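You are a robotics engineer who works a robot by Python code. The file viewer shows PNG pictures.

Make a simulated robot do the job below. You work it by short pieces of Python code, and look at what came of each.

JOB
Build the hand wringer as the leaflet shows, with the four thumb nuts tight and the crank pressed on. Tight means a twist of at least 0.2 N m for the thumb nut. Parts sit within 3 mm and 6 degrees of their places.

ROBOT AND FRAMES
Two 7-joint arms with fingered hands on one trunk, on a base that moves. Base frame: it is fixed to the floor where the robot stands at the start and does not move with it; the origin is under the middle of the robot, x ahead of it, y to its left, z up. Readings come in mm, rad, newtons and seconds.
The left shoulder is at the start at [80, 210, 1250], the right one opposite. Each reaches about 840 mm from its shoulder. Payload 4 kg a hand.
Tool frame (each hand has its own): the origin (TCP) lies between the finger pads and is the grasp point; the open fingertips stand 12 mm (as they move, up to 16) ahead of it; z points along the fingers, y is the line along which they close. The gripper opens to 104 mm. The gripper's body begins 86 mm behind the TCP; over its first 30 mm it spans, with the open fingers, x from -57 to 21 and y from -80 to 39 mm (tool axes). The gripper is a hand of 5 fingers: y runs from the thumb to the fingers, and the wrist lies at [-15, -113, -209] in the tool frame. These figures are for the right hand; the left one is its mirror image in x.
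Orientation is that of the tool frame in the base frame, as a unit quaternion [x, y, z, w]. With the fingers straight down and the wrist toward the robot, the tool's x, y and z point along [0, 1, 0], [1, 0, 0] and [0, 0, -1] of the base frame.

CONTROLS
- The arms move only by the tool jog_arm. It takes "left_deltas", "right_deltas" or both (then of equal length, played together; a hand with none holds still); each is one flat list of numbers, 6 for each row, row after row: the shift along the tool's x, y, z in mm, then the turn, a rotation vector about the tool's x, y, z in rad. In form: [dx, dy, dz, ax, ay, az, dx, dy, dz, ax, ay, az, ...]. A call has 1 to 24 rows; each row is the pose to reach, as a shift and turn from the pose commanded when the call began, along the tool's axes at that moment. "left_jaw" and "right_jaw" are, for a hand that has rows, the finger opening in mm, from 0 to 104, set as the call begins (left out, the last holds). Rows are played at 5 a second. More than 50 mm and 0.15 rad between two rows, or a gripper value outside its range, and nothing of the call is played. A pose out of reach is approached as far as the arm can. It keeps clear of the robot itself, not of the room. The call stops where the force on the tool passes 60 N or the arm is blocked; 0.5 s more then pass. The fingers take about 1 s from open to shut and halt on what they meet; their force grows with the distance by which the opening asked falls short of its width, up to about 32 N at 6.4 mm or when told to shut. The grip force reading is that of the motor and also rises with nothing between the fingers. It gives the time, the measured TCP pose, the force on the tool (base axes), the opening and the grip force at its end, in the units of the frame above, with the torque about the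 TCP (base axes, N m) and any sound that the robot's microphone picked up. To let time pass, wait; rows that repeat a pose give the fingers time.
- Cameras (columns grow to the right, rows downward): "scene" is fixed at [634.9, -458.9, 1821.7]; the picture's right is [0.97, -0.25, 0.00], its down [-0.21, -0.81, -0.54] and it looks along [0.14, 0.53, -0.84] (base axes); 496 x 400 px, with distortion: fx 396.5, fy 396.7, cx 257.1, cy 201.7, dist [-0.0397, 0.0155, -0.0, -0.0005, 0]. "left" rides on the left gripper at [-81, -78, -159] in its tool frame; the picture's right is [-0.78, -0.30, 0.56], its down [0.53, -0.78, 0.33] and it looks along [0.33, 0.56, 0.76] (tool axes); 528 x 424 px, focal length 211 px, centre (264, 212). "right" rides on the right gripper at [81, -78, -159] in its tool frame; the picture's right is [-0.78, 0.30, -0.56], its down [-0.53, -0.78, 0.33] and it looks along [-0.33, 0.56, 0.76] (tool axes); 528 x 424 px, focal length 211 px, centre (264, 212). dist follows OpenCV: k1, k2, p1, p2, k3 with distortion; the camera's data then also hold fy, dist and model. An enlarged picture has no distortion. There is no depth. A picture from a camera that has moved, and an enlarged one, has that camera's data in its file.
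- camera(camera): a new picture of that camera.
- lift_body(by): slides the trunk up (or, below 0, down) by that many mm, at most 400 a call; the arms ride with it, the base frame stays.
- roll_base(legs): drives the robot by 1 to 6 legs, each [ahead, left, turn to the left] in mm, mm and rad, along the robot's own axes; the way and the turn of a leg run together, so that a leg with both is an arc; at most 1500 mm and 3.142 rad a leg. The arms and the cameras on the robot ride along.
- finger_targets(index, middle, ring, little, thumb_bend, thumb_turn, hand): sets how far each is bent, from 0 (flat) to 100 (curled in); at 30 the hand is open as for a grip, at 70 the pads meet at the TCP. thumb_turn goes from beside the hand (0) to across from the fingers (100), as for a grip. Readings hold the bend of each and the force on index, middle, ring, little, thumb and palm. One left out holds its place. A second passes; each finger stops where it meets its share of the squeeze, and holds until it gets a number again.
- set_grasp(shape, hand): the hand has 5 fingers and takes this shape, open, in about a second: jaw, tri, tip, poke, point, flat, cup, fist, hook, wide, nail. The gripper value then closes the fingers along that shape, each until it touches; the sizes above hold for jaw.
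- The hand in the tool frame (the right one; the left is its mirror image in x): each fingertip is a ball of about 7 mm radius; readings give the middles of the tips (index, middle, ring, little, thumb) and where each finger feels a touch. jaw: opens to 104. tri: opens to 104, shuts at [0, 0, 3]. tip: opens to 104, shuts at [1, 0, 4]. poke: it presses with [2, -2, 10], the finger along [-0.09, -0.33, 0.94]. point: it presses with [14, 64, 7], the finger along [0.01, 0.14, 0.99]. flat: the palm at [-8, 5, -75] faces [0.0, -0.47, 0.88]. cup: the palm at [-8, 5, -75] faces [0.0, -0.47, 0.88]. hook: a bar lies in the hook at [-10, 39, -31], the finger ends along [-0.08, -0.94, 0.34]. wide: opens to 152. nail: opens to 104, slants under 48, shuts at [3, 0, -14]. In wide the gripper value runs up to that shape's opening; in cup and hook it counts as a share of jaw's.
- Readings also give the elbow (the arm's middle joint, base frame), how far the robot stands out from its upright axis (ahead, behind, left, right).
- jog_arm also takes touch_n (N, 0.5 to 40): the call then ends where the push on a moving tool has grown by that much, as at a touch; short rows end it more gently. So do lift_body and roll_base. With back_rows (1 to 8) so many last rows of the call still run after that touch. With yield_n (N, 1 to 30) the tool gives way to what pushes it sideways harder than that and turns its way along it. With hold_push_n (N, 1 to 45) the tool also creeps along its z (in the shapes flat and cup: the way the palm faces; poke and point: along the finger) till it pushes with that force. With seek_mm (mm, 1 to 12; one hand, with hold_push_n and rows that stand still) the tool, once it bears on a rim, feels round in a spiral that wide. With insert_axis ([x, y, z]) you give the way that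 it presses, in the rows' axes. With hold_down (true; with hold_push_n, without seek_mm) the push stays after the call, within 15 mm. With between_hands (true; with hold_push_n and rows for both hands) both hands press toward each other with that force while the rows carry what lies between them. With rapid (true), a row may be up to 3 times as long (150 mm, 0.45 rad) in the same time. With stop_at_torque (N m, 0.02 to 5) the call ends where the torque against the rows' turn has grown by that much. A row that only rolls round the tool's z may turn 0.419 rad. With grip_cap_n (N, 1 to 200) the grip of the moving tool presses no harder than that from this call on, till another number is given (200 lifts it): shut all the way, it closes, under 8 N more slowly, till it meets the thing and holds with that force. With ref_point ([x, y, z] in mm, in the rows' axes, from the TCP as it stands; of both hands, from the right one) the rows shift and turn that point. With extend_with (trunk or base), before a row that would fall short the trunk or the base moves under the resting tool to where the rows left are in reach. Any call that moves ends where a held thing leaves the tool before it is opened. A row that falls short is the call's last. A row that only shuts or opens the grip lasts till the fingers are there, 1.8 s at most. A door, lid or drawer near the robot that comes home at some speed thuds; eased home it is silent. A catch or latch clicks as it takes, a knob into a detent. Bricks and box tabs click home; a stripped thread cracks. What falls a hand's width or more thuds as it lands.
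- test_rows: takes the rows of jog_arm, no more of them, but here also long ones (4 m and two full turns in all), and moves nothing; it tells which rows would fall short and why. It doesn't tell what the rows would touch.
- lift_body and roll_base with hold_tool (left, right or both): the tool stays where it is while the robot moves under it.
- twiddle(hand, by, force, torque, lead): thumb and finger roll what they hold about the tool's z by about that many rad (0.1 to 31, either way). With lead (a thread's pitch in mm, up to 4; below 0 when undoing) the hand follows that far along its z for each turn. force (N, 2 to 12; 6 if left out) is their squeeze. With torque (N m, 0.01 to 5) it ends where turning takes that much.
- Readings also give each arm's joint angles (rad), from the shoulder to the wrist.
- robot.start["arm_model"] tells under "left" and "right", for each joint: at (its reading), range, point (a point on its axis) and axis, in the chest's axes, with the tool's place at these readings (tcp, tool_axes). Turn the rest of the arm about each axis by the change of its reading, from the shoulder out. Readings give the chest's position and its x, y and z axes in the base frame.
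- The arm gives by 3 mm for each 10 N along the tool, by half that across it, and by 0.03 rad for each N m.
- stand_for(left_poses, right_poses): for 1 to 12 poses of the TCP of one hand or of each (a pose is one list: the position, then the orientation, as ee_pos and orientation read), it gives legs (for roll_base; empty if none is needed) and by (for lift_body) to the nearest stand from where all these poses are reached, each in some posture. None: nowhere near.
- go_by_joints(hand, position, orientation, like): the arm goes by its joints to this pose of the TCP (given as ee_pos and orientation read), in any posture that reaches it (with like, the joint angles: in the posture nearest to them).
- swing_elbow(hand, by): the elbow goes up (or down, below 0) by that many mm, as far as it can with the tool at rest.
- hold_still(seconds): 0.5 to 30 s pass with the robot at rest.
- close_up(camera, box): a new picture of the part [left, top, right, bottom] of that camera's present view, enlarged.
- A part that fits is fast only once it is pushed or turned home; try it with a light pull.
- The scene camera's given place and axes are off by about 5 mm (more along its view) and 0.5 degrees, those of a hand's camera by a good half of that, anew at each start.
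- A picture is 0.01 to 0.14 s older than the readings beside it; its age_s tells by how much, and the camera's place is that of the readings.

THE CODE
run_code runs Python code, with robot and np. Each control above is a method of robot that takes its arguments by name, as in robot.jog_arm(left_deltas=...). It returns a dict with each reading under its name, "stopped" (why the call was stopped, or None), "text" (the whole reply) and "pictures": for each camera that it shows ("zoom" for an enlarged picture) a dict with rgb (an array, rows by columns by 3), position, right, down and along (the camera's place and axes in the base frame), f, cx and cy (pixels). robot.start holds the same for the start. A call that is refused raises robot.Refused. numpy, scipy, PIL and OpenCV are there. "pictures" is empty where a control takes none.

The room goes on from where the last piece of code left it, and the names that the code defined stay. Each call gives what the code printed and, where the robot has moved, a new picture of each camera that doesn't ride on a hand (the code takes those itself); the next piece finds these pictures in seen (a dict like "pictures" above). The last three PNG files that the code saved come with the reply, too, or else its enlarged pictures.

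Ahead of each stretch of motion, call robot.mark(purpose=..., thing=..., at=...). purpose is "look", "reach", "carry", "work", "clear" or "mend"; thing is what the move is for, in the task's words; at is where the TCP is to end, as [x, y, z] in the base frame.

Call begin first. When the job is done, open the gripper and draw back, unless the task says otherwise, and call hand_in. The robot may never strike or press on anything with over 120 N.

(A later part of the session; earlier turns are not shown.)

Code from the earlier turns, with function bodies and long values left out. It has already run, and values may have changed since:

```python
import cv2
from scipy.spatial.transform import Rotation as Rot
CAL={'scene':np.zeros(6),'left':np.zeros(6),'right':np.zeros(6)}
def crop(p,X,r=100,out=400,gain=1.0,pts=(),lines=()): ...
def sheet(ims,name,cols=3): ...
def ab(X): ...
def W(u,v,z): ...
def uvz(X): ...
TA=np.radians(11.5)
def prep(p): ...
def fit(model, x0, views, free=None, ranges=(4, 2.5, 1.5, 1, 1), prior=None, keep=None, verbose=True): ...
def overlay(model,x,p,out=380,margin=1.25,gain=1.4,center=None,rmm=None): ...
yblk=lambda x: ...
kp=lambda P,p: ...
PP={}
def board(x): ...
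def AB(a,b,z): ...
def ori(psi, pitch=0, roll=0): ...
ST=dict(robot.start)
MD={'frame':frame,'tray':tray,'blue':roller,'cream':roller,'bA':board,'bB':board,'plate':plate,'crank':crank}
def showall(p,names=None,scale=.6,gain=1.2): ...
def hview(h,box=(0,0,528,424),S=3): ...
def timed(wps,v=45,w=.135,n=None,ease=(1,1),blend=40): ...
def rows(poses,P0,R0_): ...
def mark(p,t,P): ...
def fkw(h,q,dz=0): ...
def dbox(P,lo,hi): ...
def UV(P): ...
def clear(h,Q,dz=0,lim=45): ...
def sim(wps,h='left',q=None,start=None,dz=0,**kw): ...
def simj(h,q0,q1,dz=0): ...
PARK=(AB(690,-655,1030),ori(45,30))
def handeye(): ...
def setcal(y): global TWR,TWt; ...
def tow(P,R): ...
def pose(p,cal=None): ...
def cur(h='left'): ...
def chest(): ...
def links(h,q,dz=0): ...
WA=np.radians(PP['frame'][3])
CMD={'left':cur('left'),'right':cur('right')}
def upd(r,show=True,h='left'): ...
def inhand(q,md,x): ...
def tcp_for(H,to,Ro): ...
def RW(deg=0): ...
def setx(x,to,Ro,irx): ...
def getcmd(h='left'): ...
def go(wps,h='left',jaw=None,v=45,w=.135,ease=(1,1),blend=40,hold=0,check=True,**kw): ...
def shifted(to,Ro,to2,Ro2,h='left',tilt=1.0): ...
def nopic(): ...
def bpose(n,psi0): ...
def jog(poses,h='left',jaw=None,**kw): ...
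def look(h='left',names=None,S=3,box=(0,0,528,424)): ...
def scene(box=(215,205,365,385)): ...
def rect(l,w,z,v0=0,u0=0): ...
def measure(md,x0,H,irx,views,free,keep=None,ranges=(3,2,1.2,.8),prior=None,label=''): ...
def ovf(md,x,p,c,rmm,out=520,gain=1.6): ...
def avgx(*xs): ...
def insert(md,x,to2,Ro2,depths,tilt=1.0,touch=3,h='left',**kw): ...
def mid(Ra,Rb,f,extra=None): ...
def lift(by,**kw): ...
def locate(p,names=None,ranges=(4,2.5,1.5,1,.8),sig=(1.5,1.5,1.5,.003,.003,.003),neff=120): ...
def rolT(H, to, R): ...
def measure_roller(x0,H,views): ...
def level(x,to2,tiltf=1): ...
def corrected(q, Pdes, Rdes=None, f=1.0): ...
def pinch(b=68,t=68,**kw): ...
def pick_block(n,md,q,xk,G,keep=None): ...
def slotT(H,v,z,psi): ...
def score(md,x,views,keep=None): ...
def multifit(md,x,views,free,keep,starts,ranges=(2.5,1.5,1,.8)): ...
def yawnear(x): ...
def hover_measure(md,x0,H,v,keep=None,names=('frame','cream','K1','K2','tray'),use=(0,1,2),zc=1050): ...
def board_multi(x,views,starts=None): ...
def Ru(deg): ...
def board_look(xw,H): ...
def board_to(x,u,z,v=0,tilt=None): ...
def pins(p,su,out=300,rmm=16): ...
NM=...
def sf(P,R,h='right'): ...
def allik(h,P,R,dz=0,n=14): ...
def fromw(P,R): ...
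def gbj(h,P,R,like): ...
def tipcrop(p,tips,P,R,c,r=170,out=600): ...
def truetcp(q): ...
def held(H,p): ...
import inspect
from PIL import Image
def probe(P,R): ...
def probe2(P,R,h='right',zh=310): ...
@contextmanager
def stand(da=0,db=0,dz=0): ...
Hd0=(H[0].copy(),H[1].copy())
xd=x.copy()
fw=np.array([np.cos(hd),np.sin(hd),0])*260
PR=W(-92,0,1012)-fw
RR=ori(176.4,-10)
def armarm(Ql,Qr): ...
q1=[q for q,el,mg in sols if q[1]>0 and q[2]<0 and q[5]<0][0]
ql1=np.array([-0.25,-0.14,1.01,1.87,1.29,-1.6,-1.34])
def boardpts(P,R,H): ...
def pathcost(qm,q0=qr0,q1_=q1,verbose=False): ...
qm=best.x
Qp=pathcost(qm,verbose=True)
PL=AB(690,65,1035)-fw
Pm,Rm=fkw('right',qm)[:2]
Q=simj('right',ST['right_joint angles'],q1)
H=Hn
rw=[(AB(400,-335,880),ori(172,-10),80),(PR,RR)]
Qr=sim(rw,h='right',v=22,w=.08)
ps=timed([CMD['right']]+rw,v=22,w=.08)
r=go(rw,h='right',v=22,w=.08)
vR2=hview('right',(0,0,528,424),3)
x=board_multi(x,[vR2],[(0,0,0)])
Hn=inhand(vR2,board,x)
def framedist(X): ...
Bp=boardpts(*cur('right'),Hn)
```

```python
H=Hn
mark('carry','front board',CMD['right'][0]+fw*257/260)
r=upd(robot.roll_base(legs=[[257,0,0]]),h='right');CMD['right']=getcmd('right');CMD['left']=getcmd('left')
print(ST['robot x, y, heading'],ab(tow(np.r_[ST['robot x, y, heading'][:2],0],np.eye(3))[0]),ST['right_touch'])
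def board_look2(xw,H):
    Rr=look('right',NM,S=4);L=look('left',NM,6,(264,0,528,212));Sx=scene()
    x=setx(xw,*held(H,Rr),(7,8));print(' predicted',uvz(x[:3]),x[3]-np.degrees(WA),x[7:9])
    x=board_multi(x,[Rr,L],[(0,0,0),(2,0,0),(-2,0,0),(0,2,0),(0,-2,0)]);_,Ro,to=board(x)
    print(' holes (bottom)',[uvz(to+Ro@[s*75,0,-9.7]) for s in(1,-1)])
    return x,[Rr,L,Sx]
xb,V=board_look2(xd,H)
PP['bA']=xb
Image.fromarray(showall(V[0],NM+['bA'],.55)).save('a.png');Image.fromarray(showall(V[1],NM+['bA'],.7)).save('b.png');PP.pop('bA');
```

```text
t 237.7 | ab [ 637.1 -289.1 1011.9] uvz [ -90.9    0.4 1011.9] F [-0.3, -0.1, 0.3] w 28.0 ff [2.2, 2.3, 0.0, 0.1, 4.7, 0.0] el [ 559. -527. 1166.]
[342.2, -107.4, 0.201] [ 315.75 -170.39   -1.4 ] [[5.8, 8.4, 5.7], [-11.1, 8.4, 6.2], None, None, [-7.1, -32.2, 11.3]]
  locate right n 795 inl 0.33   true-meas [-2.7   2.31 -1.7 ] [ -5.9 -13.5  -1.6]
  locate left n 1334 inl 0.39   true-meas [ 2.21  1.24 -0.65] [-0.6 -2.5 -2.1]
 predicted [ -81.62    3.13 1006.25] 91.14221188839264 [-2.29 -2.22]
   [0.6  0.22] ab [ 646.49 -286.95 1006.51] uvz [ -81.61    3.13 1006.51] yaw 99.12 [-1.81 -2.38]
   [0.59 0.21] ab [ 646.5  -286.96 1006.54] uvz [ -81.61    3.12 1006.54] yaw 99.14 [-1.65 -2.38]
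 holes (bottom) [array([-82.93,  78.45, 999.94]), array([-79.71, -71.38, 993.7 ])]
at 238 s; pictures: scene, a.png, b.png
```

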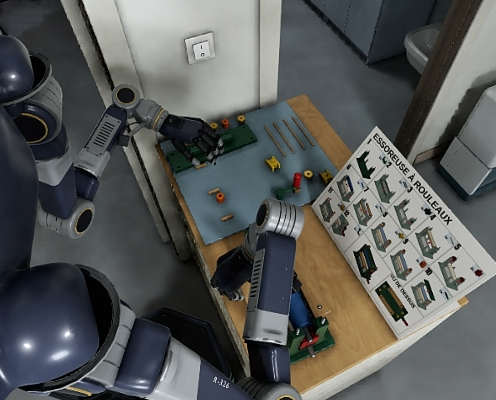

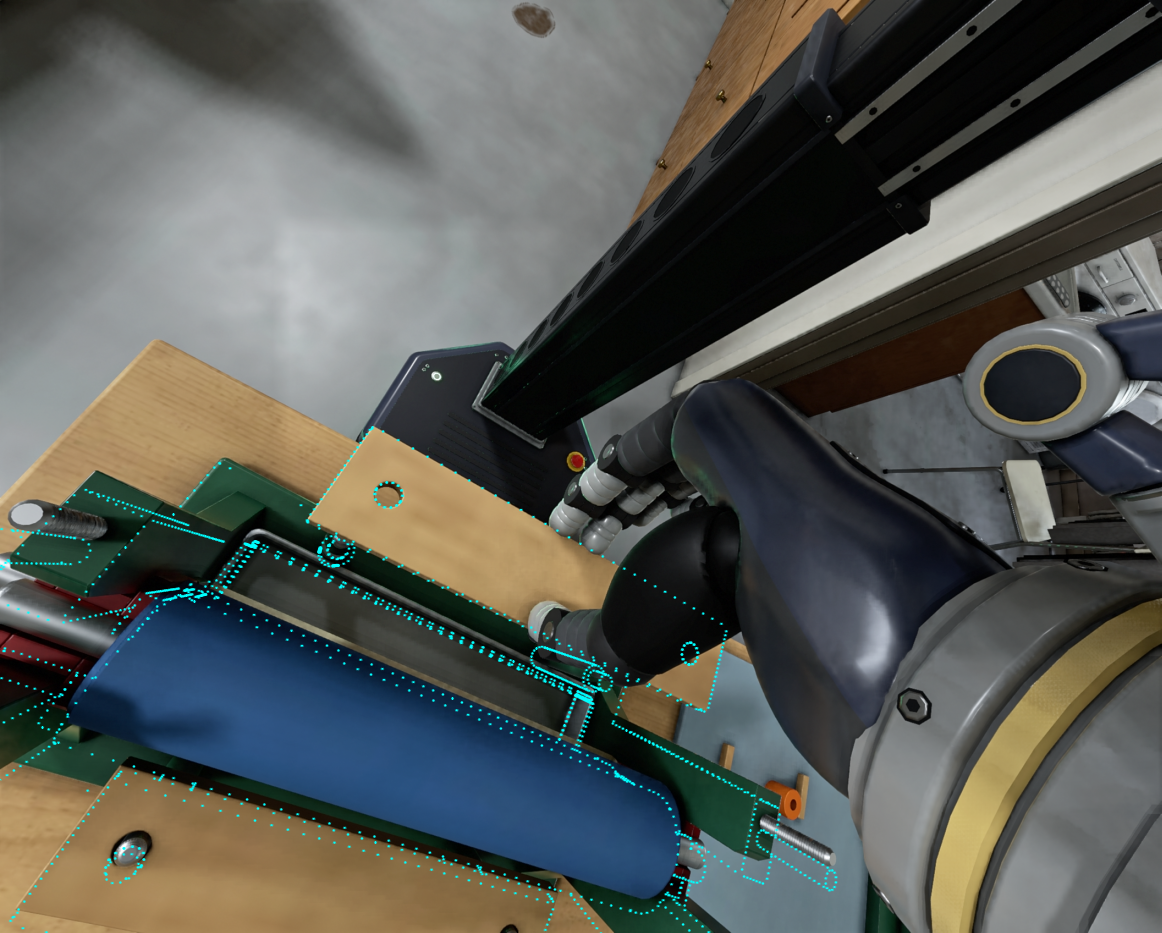

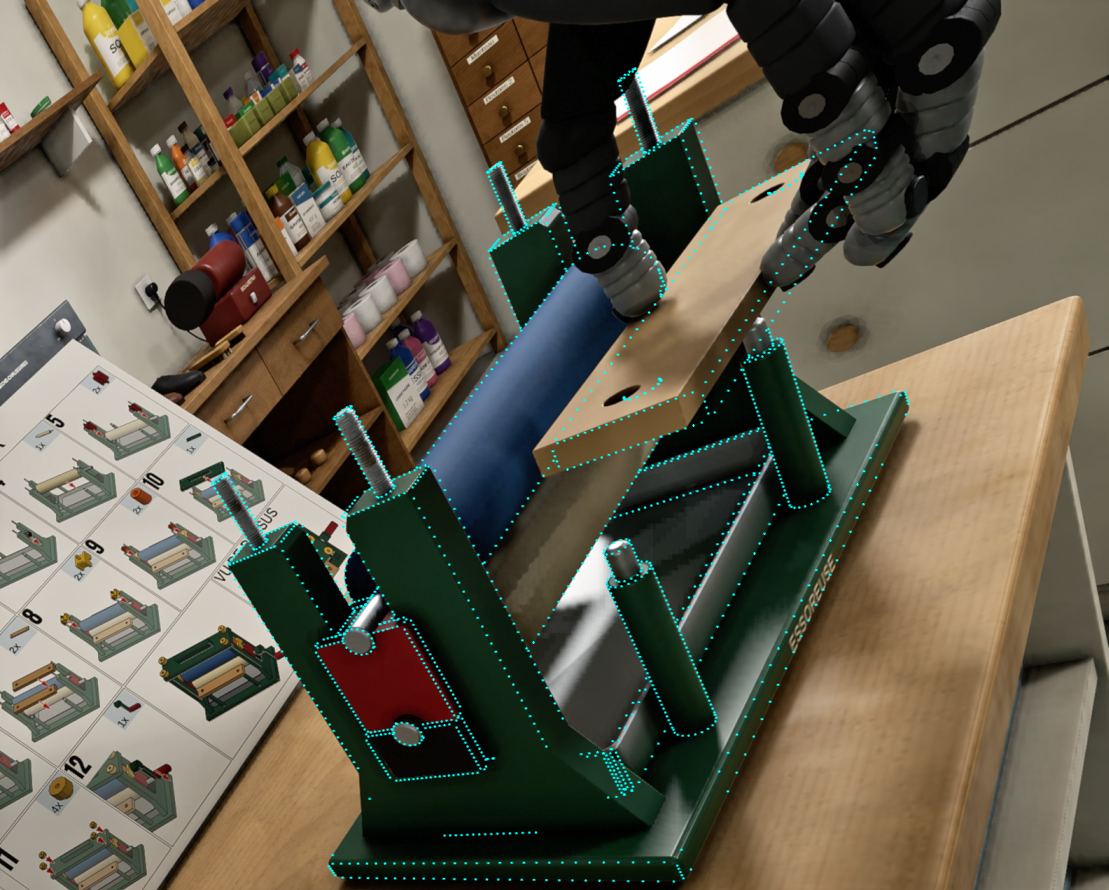

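```python
def locate2(p,names,starts=None,sig=(3,3,3,.006,.006,.006)):
    C0,R0_=pose(p);best=None
    for d in starts or [(0,0,0),(4,0,0),(-4,0,0),(0,4,0),(0,-4,0),(0,0,4),(0,0,-4)]:
        q=dict(p);q['cam']='none';CAL['none']=np.zeros(6);q['position']=C0+RW()@np.array(d,float);q['right'],q['down'],q['along']=R0_.T
        prep(p);q['g']=p['g']
        import io,contextlib
        with contextlib.redirect_stdout(io.StringIO()) as f: q=locate(q,names,ranges=(5,3,2,1.2,.8),sig=sig)
        s=float(f.getvalue().split('inl')[1]);q['raw']=p
        if best is None or s>best[0]: best=(s,q)
    q=best[1];P,R=truetcp(q);Pm,Rm=cur(p['cam']);print('  locate2',p['cam'],'inl',best[0],'true-meas',P-Pm,np.round(Rot.from_matrix(R@Rm.T).as_rotvec()*1000,1));return q
Rr=locate2(V[0]['raw'],NM)
x=setx(xb,*held(H,Rr),(7,8));print(' predicted',uvz(x[:3]),x[3]-np.degrees(WA),x[7:9])
xb=board_multi(x,[Rr,V[1]],[(0,0,0),(2,0,0),(-2,0,0),(0,2,0),(0,-2,0)]);_,Ro,to=board(xb)
print(' holes (bottom)',[uvz(to+Ro@[s*75,0,-9.7]) for s in(1,-1)])
PP['bA']=xb
Image.fromarray(showall(Rr,NM+['bA'],.55)).save('a.png');Image.fromarray(showall(V[1],NM+['bA'],.7)).save('b.png');PP.pop('bA');
```

```text
locate2 right inl 0.41 true-meas [ 2.26  3.15 -2.25] [  2.6 -11.4  -1.5]
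 predicted [ -76.59    3.33 1005.69] 91.14844110772474 [-2.25 -2.72]
   [0.48 0.67] ab [ 651.78 -286.98 1006.95] uvz [ -76.33    3.43 1006.95] yaw 99.1 [-1.74 -2.53]
   [0.48 0.67] ab [ 651.78 -286.98 1006.95] uvz [ -76.33    3.43 1006.95] yaw 99.1 [-1.74 -2.53]
 holes (bottom) [array([ -77.62,   78.78, 1000.58]), array([-74.47, -71.04, 993.95])]
at 238 s; pictures: a.png, b.png
```

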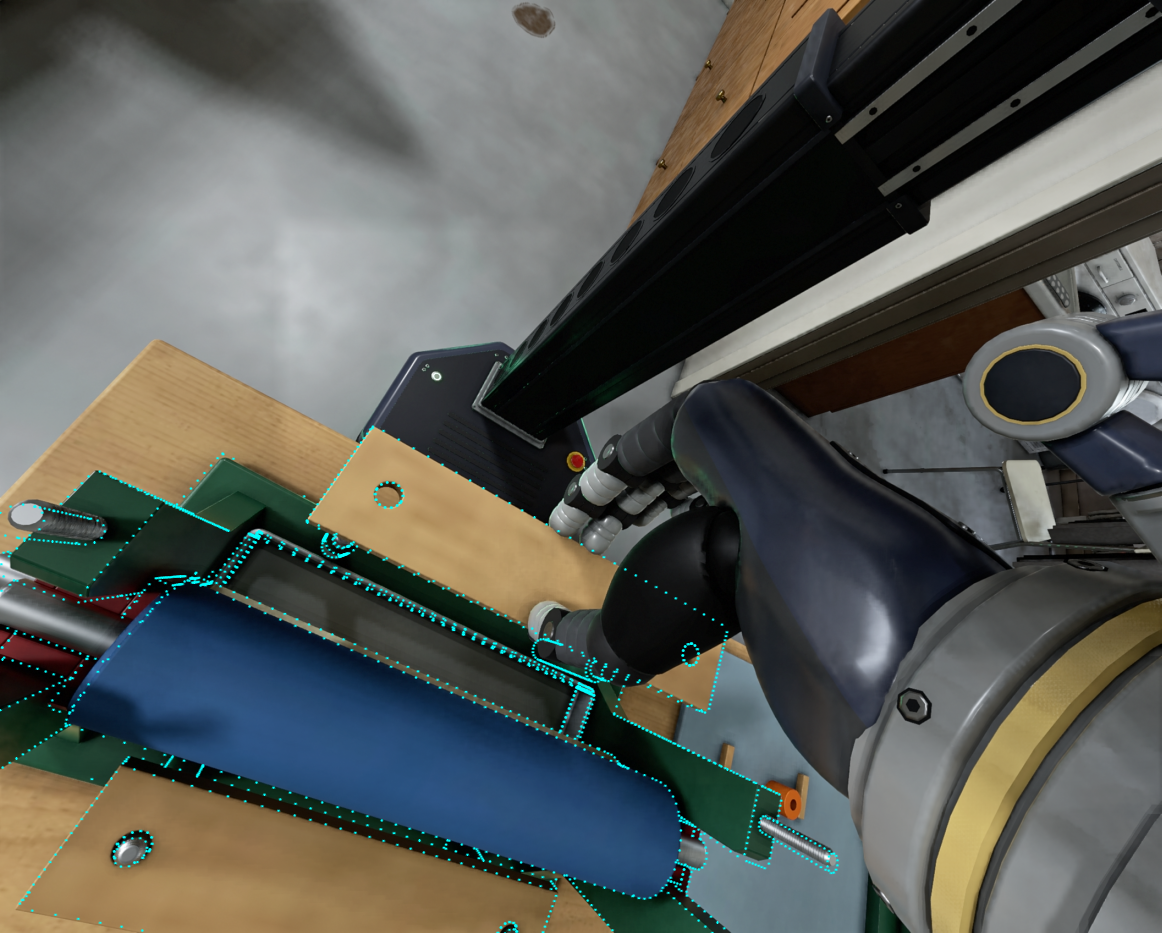

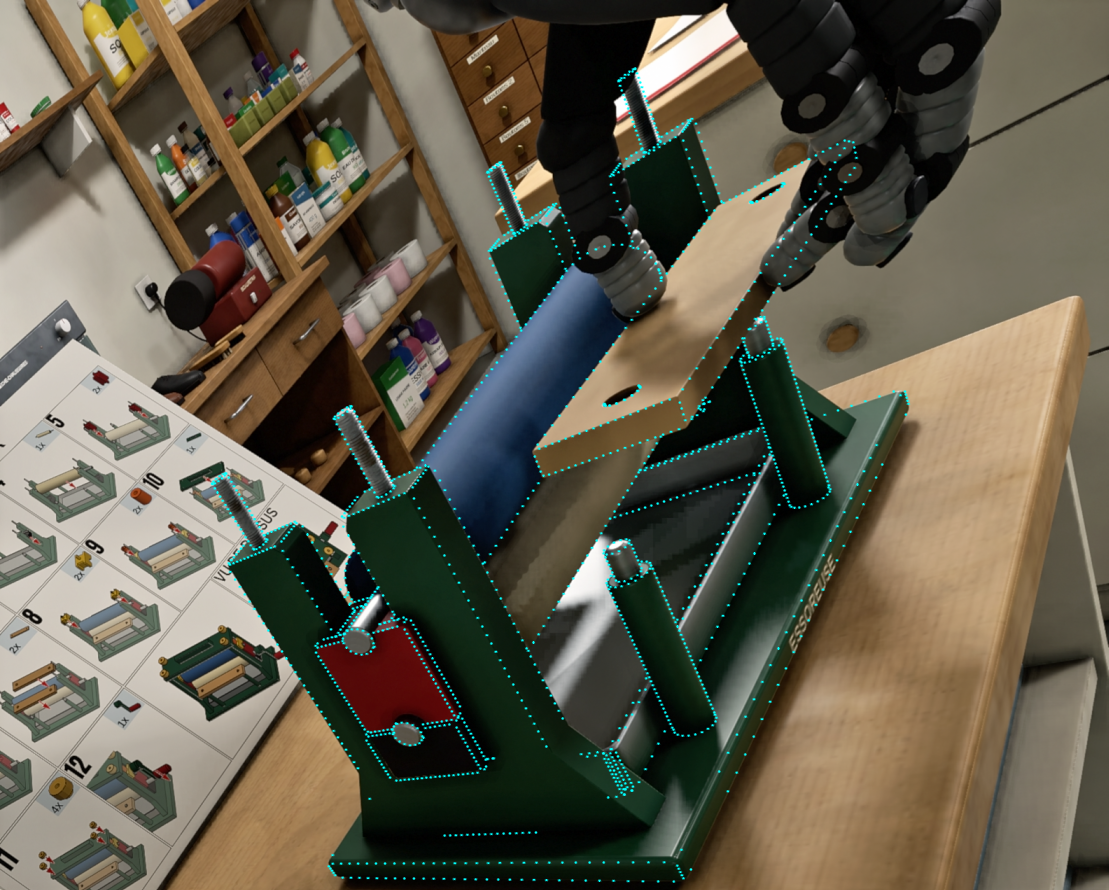

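```python
def board_toR(x,u,z,v=0,tilt=None):
    _,Ro,to=board(x);c=to+Ro@[0,0,-9.7]
    ax=Ro[:,0]*np.sign(Ro[:,0]@RW()[:,1]);D=Rot.from_rotvec(np.cross(ax,RW()[:,1])).as_matrix()
    if tilt is not None:
        n=RW().T@D@Ro[:,2];print('tilt now',np.degrees(np.arctan2(n[0],n[2])));D=Ru(tilt-np.degrees(np.arctan2(n[0],n[2])))@D
    P,R=CMD['right'];return W(u,v,z)+D@(P-c),D@R
Hb=inhand(Rr,board,xb)
T=board_toR(xb,-58,963,0,tilt=-3.5);print(uvz(T[0]))
wps=[(T[0]+RW()@[-2,0,16],T[1],10),T]
ps=timed([CMD['right']]+wps,v=14,w=.04)
cl=[framedist(boardpts(P+(truetcp(Rr)[0]-CMD['right'][0]),R,Hb)) for P,R in ps];print({k:min(c[k] for c in cl) for k in cl[0]})
mark('carry','front board',T[0])
if min(min(c['upright'],c['blue']) for c in cl)>8:
    r=go(wps,h='right',v=14,w=.04,touch_n=2.5)
    Rr=locate2(hview('right',(0,106,396,424),4),NM);L=look('left',NM,6,(264,0,528,212))
    x=setx(xb,*held(Hb,Rr),(7,8));print(' predicted',uvz(x[:3]),x[3]-np.degrees(WA),x[7:9])
    xb=board_multi(x,[Rr,L],[(0,0,0),(1,0,0),(-1,0,0),(0,1,0),(0,-1,0)]);_,Ro,to=board(xb)
    print(' holes (bottom)',[uvz(to+Ro@[s*75,0,-9.7]) for s in(1,-1)])
    sheet([ovf(board,xb,L,W(-58,75,962),30),ovf(board,xb,L,W(-58,-75,962),40),ovf(board,xb,L,W(-40,0,975),45),ovf(board,xb,Rr,W(-58,-75,962),25),ovf(board,xb,Rr,W(-58,75,962),40),ovf(board,xb,Rr,W(-40,0,975),50)],'a.png')
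```

```text
tilt now -1.717371326705081
[-73.29  -1.59 976.82]
{'upright': 23.4, 'stud': 29.8, 'pin': 16.6, 'blue': 18.0}
  right clear: {} mg 0.01(j6,row 0) end 0.08 el [ 564. -524. 1158.]
t 240.0 | ab [ 654.1 -292.2  976.6] uvz [-73.7  -1.6 976.6] F [-0.6, 0.0, -0.5] w 28.0 ff [2.1, 2.4, 0.0, 0.0, 4.7, 0.1] el [ 583. -544. 1200.]
   meas-cmd [-0.41 -0.08 -0.27] mrad [1.6 5.9 1.1]
  locate2 right inl 0.48 true-meas [3.05 2.05 0.03] [-4.5  1.2  0.2]
  locate left n 1148 inl 0.38   true-meas [ 1.81  1.25 -0.74] [-0.7 -3.5 -1.2]
 predicted [-58.49  -0.17 974.09] 90.05349588132468 [-2.49  0.14]
   [0.6  0.64] ab [ 669.04 -291.75  972.89] uvz [-58.81  -0.24 972.89] yaw 97.94 [-3.16 -0.09]
   [0.6  0.63] ab [ 669.04 -291.75  972.89] uvz [-58.81  -0.24 972.89] yaw 97.94 [-3.15 -0.09]
 holes (bottom) [array([-58.34,  74.77, 963.32]), array([-58.21, -75.23, 963.09])]
at 240 s; pictures: scene, a.png
```

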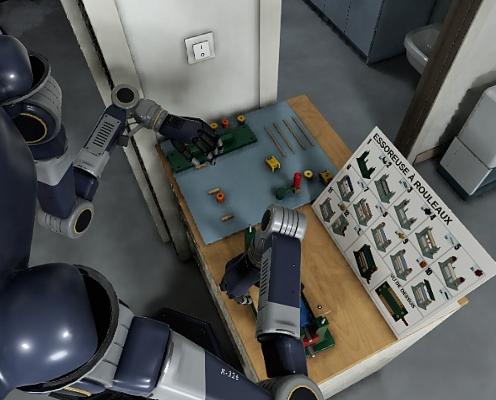

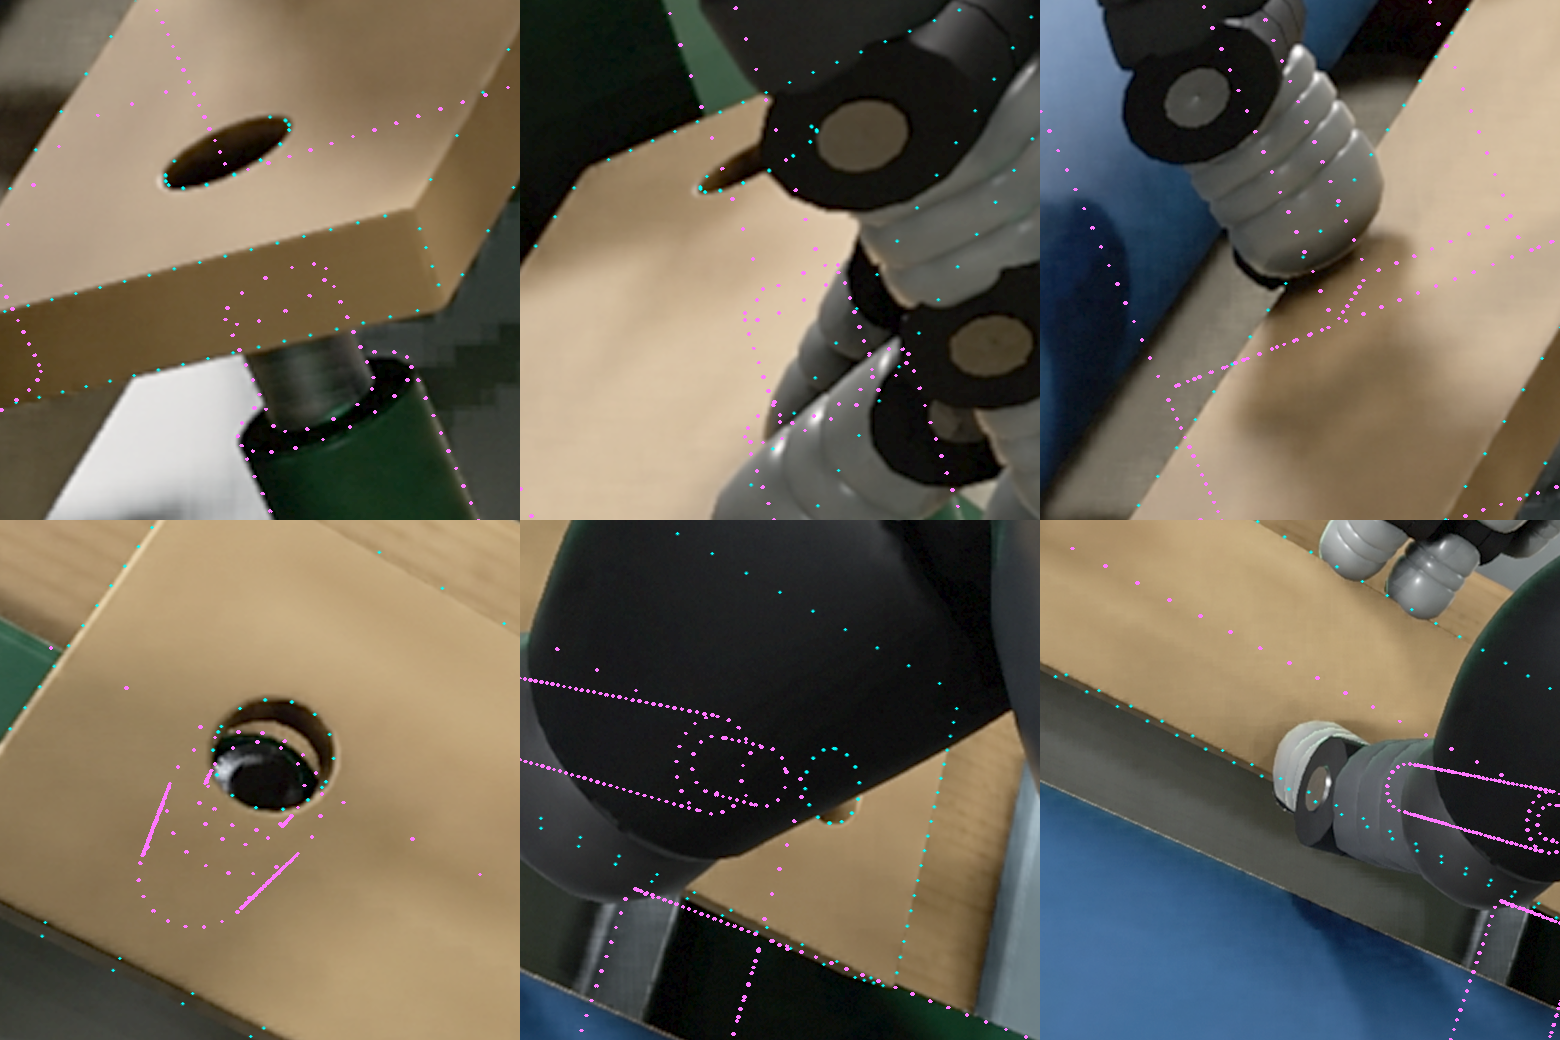

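```python
T=board_toR(xb,-57.9,963.2,0,tilt=-2.5)
P,R=T
mark('carry','front board',P-[0,0,16])
ps=[(P-[0,0,d],R) for d in (1.5,4,6.5,9,11.5,14,16)]
r=jog(ps,h='right',touch_n=2.5)
Hb=inhand(Rr,board,xb) if False else Hb
Rr2=locate2(hview('right',(0,106,396,424),4),NM,starts=[(3,2,0)]);L=look('left',NM,6,(264,0,528,212))
x=xb.copy();x[2]-=976.6-cur('right')[0][2]
xb2=board_multi(x,[Rr2,L],[(0,0,0),(1,0,0),(-1,0,0),(0,2,0),(0,-2,0)]);_,Ro,to=board(xb2)
print(' holes (bottom)',[uvz(to+Ro@[s*75,0,-9.7]) for s in(1,-1)])
sheet([ovf(board,xb2,L,W(-58,75,955),30),ovf(board,xb2,L,W(-58,-75,955),40),ovf(board,xb2,L,W(-40,0,975),55),ovf(board,xb2,Rr2,W(-58,-75,955),25)],'a.png',2)
```

```text
tilt now -3.1627927595913885
t 241.7 | ab [ 655.5 -293.   960.6] uvz [-72.3  -2.3 960.6] F [-0.5, -0.3, 0.1] w 28.1 ff [2.4, 2.3, 0.0, 0.1, 5.0, 0.0] el [ 590. -542. 1205.]
  locate2 right inl 0.52 true-meas [ 2.22  2.67 -0.36] [-5.7  1.7  2. ]
  locate left n 1074 inl 0.37   true-meas [ 1.83  1.26 -0.73] [-0.4 -3.6 -1.3]
   [0.52 0.56] ab [ 669.86 -291.82  956.22] uvz [-57.99  -0.26 956.22] yaw 97.97 [-1.96  0.06]
   [0.51 0.56] ab [ 669.85 -291.82  956.22] uvz [-57.99  -0.26 956.22] yaw 97.97 [-1.97  0.06]
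 holes (bottom) [array([-57.77,  74.73, 946.44]), array([-57.55, -75.27, 946.61])]
at 242 s; pictures: scene, a.png
```

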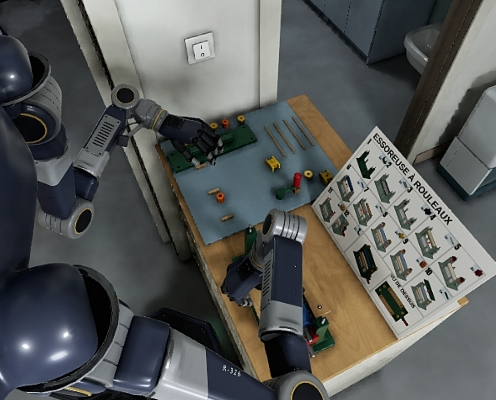

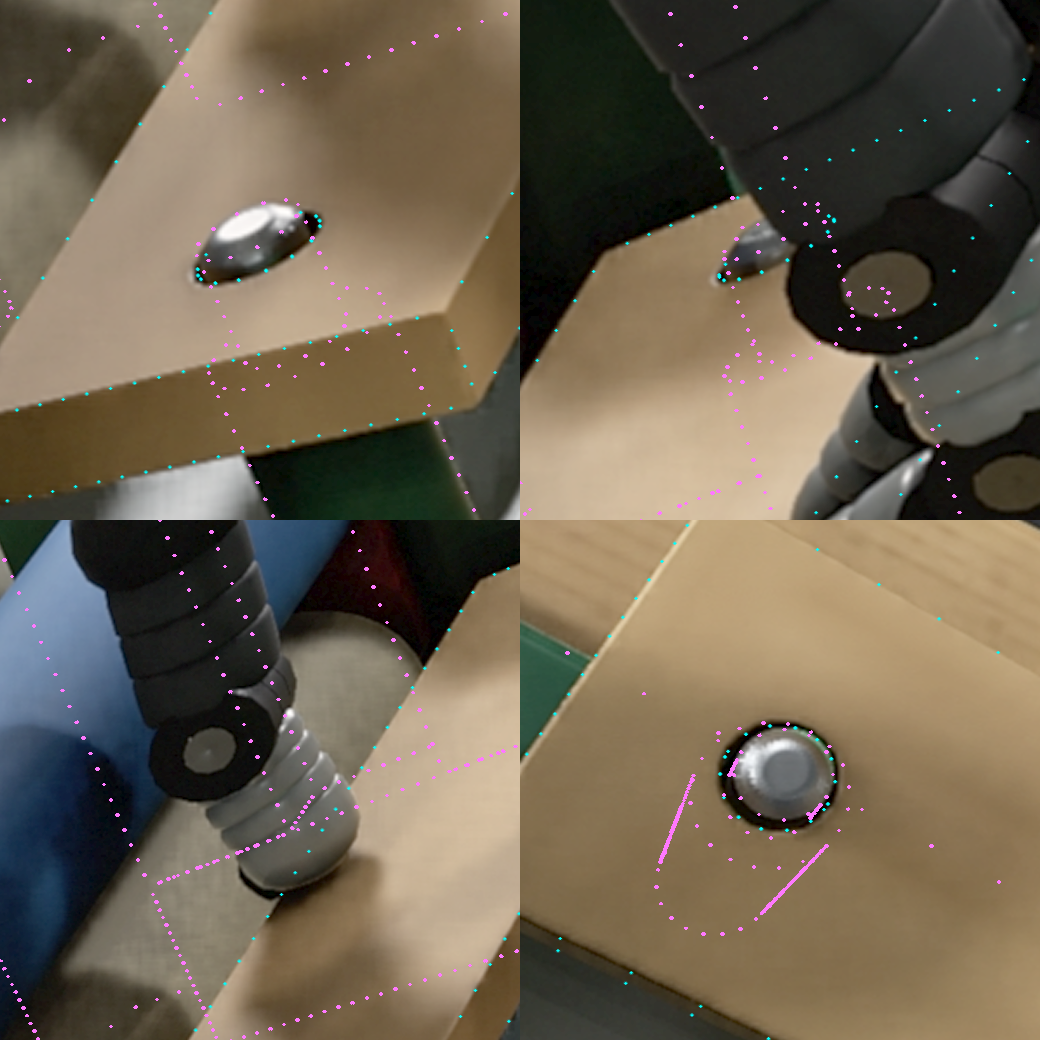

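```python
P,R=CMD['right']
mark('clear','front board',PARK[0])
r=upd(robot.finger_targets(hand='right',index=52,middle=52,thumb_bend=52),h='right');print(ST['right_fingertips'],ST['right_bend'])
CMD['right']=getcmd('right');P,R=CMD['right']
wps=[(P+[0,0,14],R,6),(P+RW()@[-30,0,70],R,30),(W(-120,-150,1075),ori(120,5),80),PARK]
Q=sim(wps,h='right');print(np.round(Q[::4],2),np.round(Q[-1],2))
def handpts(h,P,R):
    m=-1 if h=='left' else 1
    t=np.array(ST[h+'_fingertips']);k=np.array([[6*m,50,-40],[-11*m,52,-40],[-28*m,52,-40],[-45*m,50,-55],[0,-42,-25],[0,-52,-60],[-10*m,0,-75],[-45*m,10,-85]])
    return np.r_[t,k]@R.T+P
ps=timed([CMD['right']]+wps);cl=[framedist(handpts('right',P_,R_)) for P_,R_ in ps];print({k:[int(c[k]) for c in cl] for k in cl[0]})
nopic()
```

```text
t 243.0 | ab [ 655.5 -292.8  960.8] uvz [-72.3  -2.1 960.8] F [0.9, 0.2, 0.0] w 38.6 ff [0.0, 0.0, 0.1, 0.0, 0.0, 0.0] el [ 590. -542. 1205.]
[[4.9, 22.4, 4.8], [-10.3, 22.5, 4.6], [-27.4, 35.3, 0.3], [-42.2, 42.7, -11.5], [0.2, -32.8, 3.1]] [58.0, 58.0, 48.0, 45.0, 52.0, 100.0]
  right clear: {} mg 0.11(j6,row 9) end 0.13 el [ 340. -601. 1161.]
[[ 0.59  1.01 -1.66  1.61  1.41 -1.74 -1.96]
 [ 0.89  1.03 -1.56  1.86  1.58 -1.84 -1.73]
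 [ 1.33  1.   -1.5   1.83  1.72 -1.88 -1.66]
 [ 1.63  0.95 -1.41  1.62  1.81 -1.86 -1.69]
 [ 1.73  0.9  -1.29  1.31  1.87 -1.74 -1.7 ]
 [ 1.74  0.86 -1.18  1.07  1.93 -1.58 -1.65]] [ 1.74  0.86 -1.17  1.05  1.94 -1.57 -1.65]
{'upright': [94, 113, 104, 90, 72, 57, 52, 54, 60, 72, 70, 63, 62, 70, 87, 109, 132, 152, 173, 191, 203, 209], 'stud': [100, 113, 112, 97, 77, 61, 54, 56, 63, 76, 62, 52, 50, 61, 83, 108, 134, 154, 176, 195, 209, 214], 'pin': [64, 83, 94, 91, 89, 93, 101, 113, 120, 121, 126, 132, 142, 155, 171, 189, 206, 224, 243, 261, 273, 279], 'blue': [19, 37, 63, 69, 74, 80, 86, 93, 102, 113, 108, 105, 104, 108, 117, 131, 150, 168, 185, 201, 212, 217]}
at 243 s; pictures: scene, x.png
```

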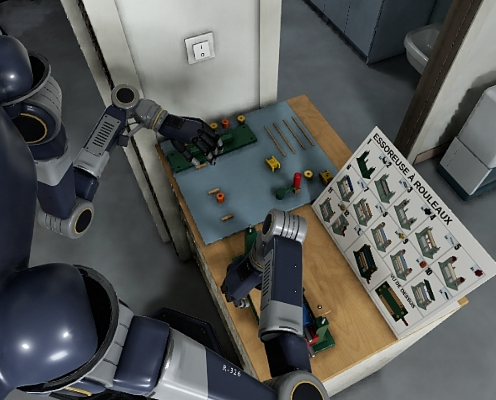

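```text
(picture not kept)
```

```python
r=go(wps,h='right')
print(ST['right_joint angles'])
xb=xb2.copy();xb[7]=0;xb[2]=955.8
Rr=look('right',NM,6,(0,0,264,212));L=look('left',NM,6,(264,0,528,212));Sx=scene()
xb=board_multi(xb,[Rr,L,Sx],[(0,0,0)]);PP['bA']=xb;NM.append('bA');print(MD.keys())
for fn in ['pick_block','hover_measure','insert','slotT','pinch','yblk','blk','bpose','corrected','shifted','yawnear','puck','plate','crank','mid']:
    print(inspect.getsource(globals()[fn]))
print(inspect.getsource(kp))
for k,v in PP.items(): print(k,np.round(v,1).tolist())
Image.fromarray(showall(Rr,NM,.7)).save('a.png')
```

```text
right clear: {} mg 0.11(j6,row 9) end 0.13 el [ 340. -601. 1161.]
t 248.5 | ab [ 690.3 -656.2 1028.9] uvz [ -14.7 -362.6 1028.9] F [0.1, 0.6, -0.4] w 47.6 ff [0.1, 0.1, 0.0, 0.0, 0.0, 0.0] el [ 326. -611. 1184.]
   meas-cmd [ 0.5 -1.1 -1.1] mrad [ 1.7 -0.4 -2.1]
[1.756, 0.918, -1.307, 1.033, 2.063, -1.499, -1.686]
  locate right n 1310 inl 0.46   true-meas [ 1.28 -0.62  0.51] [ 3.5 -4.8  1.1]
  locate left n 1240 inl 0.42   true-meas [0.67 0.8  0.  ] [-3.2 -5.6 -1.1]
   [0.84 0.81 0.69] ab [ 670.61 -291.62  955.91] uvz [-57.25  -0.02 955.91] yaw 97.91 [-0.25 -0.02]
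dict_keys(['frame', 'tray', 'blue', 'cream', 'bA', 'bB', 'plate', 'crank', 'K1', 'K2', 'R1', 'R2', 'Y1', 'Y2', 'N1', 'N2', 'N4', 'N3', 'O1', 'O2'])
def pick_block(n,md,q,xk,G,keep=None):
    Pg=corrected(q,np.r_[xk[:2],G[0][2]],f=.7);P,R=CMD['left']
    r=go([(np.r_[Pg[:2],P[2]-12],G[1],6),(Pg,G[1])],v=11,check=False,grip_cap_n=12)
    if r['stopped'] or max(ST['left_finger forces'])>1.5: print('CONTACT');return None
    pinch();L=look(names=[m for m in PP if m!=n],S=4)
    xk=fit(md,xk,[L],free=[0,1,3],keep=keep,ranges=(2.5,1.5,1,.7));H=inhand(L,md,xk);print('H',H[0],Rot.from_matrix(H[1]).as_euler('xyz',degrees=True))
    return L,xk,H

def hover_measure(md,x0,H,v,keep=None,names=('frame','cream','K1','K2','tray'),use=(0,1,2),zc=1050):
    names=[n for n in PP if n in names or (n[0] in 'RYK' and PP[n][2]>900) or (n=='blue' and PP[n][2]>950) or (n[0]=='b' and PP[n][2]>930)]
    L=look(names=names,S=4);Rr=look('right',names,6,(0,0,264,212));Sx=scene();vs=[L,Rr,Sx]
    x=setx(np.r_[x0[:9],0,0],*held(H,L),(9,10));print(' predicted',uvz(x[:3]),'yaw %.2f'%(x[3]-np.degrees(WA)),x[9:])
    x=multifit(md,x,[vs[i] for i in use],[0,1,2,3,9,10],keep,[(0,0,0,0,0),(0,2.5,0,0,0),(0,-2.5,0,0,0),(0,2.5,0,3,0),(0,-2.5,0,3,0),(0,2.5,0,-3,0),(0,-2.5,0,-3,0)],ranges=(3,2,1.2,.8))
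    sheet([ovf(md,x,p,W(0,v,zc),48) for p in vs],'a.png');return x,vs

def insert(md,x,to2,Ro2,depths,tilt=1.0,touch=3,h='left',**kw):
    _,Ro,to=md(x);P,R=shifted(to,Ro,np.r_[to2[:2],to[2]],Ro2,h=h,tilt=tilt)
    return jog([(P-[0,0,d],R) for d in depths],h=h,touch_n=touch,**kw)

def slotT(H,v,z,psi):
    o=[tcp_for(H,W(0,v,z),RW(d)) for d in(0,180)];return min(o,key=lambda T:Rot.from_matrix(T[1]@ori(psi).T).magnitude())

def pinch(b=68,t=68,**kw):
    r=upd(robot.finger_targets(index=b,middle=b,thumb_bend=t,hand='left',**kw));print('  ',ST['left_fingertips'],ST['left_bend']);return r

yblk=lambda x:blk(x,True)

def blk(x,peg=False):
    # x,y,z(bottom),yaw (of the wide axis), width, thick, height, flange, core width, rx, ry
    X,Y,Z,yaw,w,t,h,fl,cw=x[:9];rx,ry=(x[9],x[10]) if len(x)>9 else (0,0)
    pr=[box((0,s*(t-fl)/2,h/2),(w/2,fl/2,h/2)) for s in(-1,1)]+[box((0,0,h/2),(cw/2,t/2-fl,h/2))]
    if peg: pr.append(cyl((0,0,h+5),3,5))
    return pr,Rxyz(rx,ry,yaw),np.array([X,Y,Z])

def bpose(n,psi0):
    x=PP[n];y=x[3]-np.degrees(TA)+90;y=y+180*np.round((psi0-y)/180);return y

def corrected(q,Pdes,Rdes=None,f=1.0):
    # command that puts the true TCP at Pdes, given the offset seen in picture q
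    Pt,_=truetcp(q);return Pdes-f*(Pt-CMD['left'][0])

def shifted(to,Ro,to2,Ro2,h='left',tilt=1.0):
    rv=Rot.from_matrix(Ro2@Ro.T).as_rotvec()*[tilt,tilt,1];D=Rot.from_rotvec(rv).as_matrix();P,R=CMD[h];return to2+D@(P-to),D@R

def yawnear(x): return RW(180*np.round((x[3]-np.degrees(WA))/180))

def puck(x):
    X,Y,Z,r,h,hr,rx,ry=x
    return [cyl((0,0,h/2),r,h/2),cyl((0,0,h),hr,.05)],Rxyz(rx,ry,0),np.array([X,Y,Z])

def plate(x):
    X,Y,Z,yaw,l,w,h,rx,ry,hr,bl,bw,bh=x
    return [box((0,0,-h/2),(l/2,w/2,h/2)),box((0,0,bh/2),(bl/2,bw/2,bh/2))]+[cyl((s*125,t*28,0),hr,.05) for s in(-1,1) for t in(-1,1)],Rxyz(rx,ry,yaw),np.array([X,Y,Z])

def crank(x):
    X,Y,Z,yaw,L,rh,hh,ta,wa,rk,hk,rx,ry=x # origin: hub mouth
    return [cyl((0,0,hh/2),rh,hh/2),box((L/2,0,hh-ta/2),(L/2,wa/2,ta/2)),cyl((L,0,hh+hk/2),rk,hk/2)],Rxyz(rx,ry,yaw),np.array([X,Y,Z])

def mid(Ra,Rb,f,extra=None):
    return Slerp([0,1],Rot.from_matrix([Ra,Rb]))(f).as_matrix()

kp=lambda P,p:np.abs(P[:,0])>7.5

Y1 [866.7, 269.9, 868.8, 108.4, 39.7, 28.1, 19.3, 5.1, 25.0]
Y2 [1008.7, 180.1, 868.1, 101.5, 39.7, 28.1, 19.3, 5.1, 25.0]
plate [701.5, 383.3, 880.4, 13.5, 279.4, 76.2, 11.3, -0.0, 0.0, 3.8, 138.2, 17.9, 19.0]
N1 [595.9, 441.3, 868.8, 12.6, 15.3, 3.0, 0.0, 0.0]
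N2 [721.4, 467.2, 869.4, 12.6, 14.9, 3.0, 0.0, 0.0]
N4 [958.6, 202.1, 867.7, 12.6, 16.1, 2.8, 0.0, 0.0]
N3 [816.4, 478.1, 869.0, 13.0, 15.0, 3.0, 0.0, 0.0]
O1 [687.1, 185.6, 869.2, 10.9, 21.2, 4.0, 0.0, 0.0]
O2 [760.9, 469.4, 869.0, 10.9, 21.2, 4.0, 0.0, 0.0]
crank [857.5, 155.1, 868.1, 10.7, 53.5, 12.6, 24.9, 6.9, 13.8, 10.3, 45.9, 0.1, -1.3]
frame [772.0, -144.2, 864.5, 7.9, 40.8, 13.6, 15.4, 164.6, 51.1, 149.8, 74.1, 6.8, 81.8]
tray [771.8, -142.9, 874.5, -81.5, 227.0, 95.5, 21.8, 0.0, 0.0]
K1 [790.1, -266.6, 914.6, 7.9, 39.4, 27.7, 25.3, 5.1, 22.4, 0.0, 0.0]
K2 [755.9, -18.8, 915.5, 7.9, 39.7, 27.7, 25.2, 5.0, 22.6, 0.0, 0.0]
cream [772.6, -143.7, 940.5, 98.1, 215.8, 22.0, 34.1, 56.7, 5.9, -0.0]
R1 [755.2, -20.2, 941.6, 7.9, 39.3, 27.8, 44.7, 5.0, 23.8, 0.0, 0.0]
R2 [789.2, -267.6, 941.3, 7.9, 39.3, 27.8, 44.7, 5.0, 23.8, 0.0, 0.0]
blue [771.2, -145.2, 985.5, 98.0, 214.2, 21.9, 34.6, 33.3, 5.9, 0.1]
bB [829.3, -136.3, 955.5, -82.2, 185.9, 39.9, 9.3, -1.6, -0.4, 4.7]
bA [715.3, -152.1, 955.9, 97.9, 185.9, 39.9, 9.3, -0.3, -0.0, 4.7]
at 249 s; pictures: scene, a.png
```

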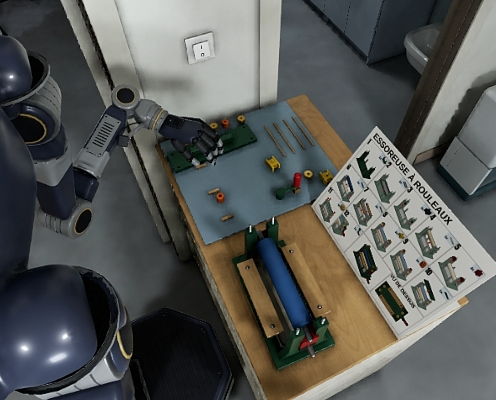

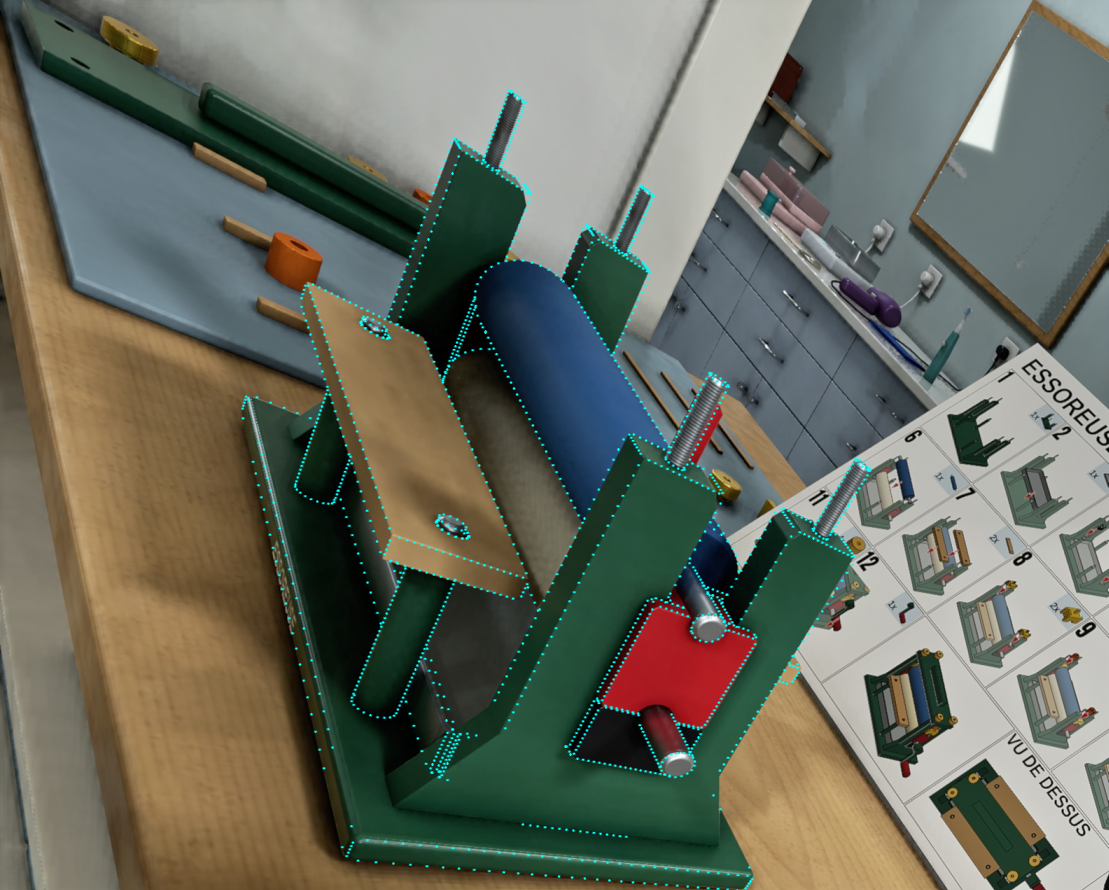

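```python
n='Y1';x=PP[n];psi=bpose(n,0);Rg=ori(psi,0);print(psi)
G=(np.r_[x[:2],x[2]+19.3-2.5]-Rg@[1,0,0],Rg)
Hv=(G[0]+[0,0,42],Rg)
wps=[(AB(850,85,985),mid(CMD['left'][1],Rg,.8),40),Hv]
Q=sim(wps+[G]);print(np.round(Q[-1],2))
mark('reach','yellow block',G[0])
r=go(wps,jaw=46)
print(ST['left_shape'],ST['left_fingertips'],ST['left_joint angles'])
L=look(names=list(PP),S=4);Sx=scene((215,130,365,230))
xk=fit(yblk,x,[L,Sx],free=[0,1,2,3],keep=kp,ranges=(2.5,1.5,1,.7));print(ab(xk[:3]))
sheet([overlay(yblk,xk,L,600),crop(L,xk[:3]+[0,0,20],260,600,1.2)],'a.png')
```

```text
6.907438040112822
  left clear: {} mg 0.44(j6,row 0) end 1.11 el [ 509.  -17. 1093.]
[-0.32  0.48  0.75  1.15 -0.14 -0.89 -0.3 ]
  left clear: {} mg 0.43(j6,row 0) end 0.99 el [ 513.  -20. 1096.]
t 251.8 | ab [902.7  92.7 929.8] uvz [150.2 398.2 929.8] F [-0.6, -0.2, 0.0] w 45.9 ff [0.0, 0.0, 0.0, 0.1, 0.0, 0.0] el [ 511.  -22. 1097.]
   meas-cmd [-0.99  1.86  2.19] mrad [-1.3 -0.3 -3.9]
jaw [[-6.0, 30.4, 3.7], [11.2, 30.3, 4.3], [26.8, 29.7, 0.7], [41.6, 31.3, -13.0], [-0.2, -30.5, 3.0]] [-0.326, 0.497, 0.742, 1.274, -0.143, -1.03, -0.305]
  locate left n 1175 inl 0.50   true-meas [ 0.68 -0.3  -1.12] [-1.2  2.4 -1.6]
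fit [866.84, 269.94, 868.39, 108.57, 39.68, 28.11, 19.27, 5.05, 24.96] med 0.16
[903.26  91.7  868.39]
at 252 s; pictures: scene, a.png
```

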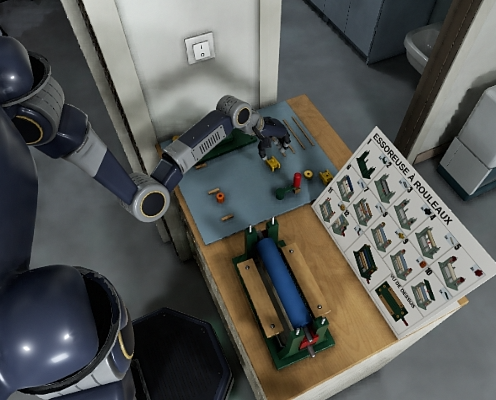

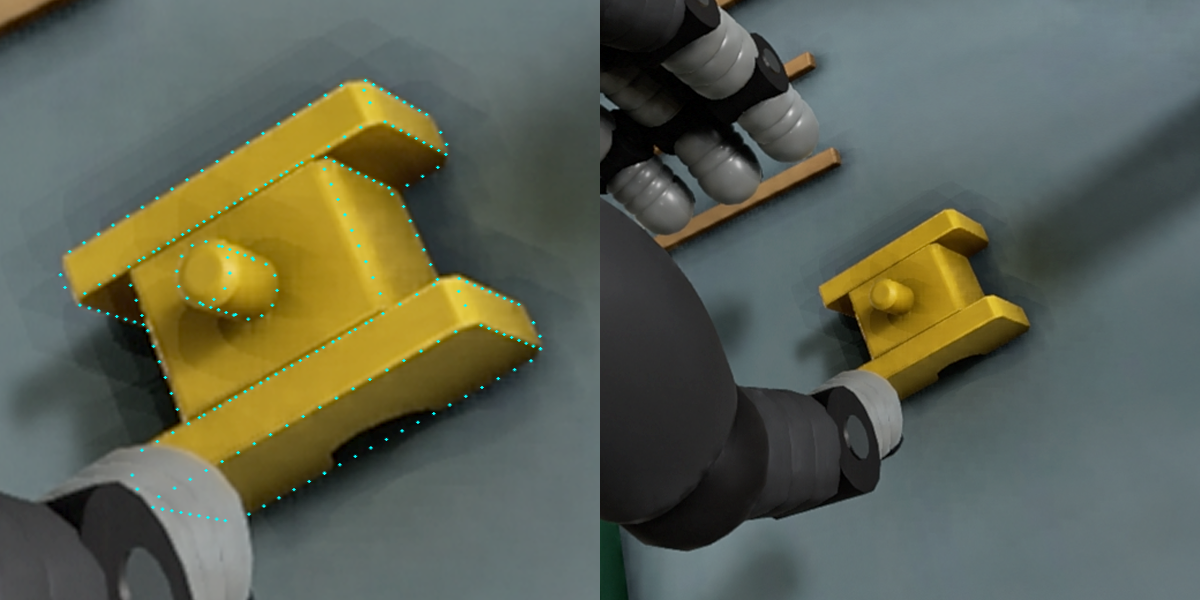

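```python
def pick2(n,md,q,G,b,t,cap=10,free=(0,1,3),xk=None,keep=None,ring=None):
    Pg=corrected(q,G[0],f=.7);P,R=CMD['left']
    r=go([(np.r_[Pg[:2],P[2]-12],G[1],6),(Pg,G[1])],v=13,check=False,grip_cap_n=cap)
    if r['stopped'] or max(ST['left_finger forces'])>1.5: print('CONTACT');return None
    pinch(b,t);L=look(names=[m for m in PP if m!=n],S=4)
    xk=fit(md,xk,[L],free=list(free),keep=keep,ranges=(2.5,1.5,1,.7));H=inhand(L,md,xk);print('H',H[0],Rot.from_matrix(H[1]).as_euler('xyz',degrees=True),ST['left_touch'])
    return L,xk,H
Rg=ori(xk[3]-np.degrees(TA)-90,0);G=(np.r_[xk[:2],xk[2]+19.3-3]-Rg@[1,0,0],Rg)
L,xk,H=pick2('Y1',yblk,L,G,65,64,xk=xk,keep=kp)
sheet([overlay(yblk,xk,L,600),crop(L,xk[:3]+[0,0,20],300,600,1.2)],'a.png')
```

```text
t 253.3 | ab [902.9  89.2 883.7] uvz [150.7 394.6 883.7] F [0.7, -0.1, 0.5] w 45.9 ff [0.1, 0.0, 0.0, 0.0, 0.0, 0.0] el [ 506.  -18. 1095.]
   meas-cmd [-0.33 -0.51 -0.27] mrad [-0.5  4.1  0.4]
t 254.6 | ab [902.9  88.8 883.3] uvz [150.6 394.2 883.3] F [-0.6, -0.7, 0.1] w 25.0 ff [2.5, 2.5, 0.0, 0.1, 4.9, 0.0] el [ 506.  -18. 1095.]
   [[-6.0, 22.1, 4.7], [11.2, 21.1, 4.5], [26.8, 29.7, 0.7], [41.6, 31.3, -13.0], [-1.7, -16.6, 2.8]] [58.0, 58.0, 52.0, 53.0, 63.0, 100.0]
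  locate left n 769 inl 0.50   true-meas [0.59 0.47 0.1 ] [ 2.3 -0.1  1.6]
fit [868.01, 270.31, 868.39, 107.37, 39.68, 28.11, 19.27, 5.05, 24.96] med 0.15
H [ 2.54  1.32 14.99] [179.81  -0.16   1.31] [[-7.6, 17.8, 6.0], [10.4, 16.2, 5.4], None, None, [-0.7, -12.2, 3.4]]
at 255 s; pictures: scene, a.png
```

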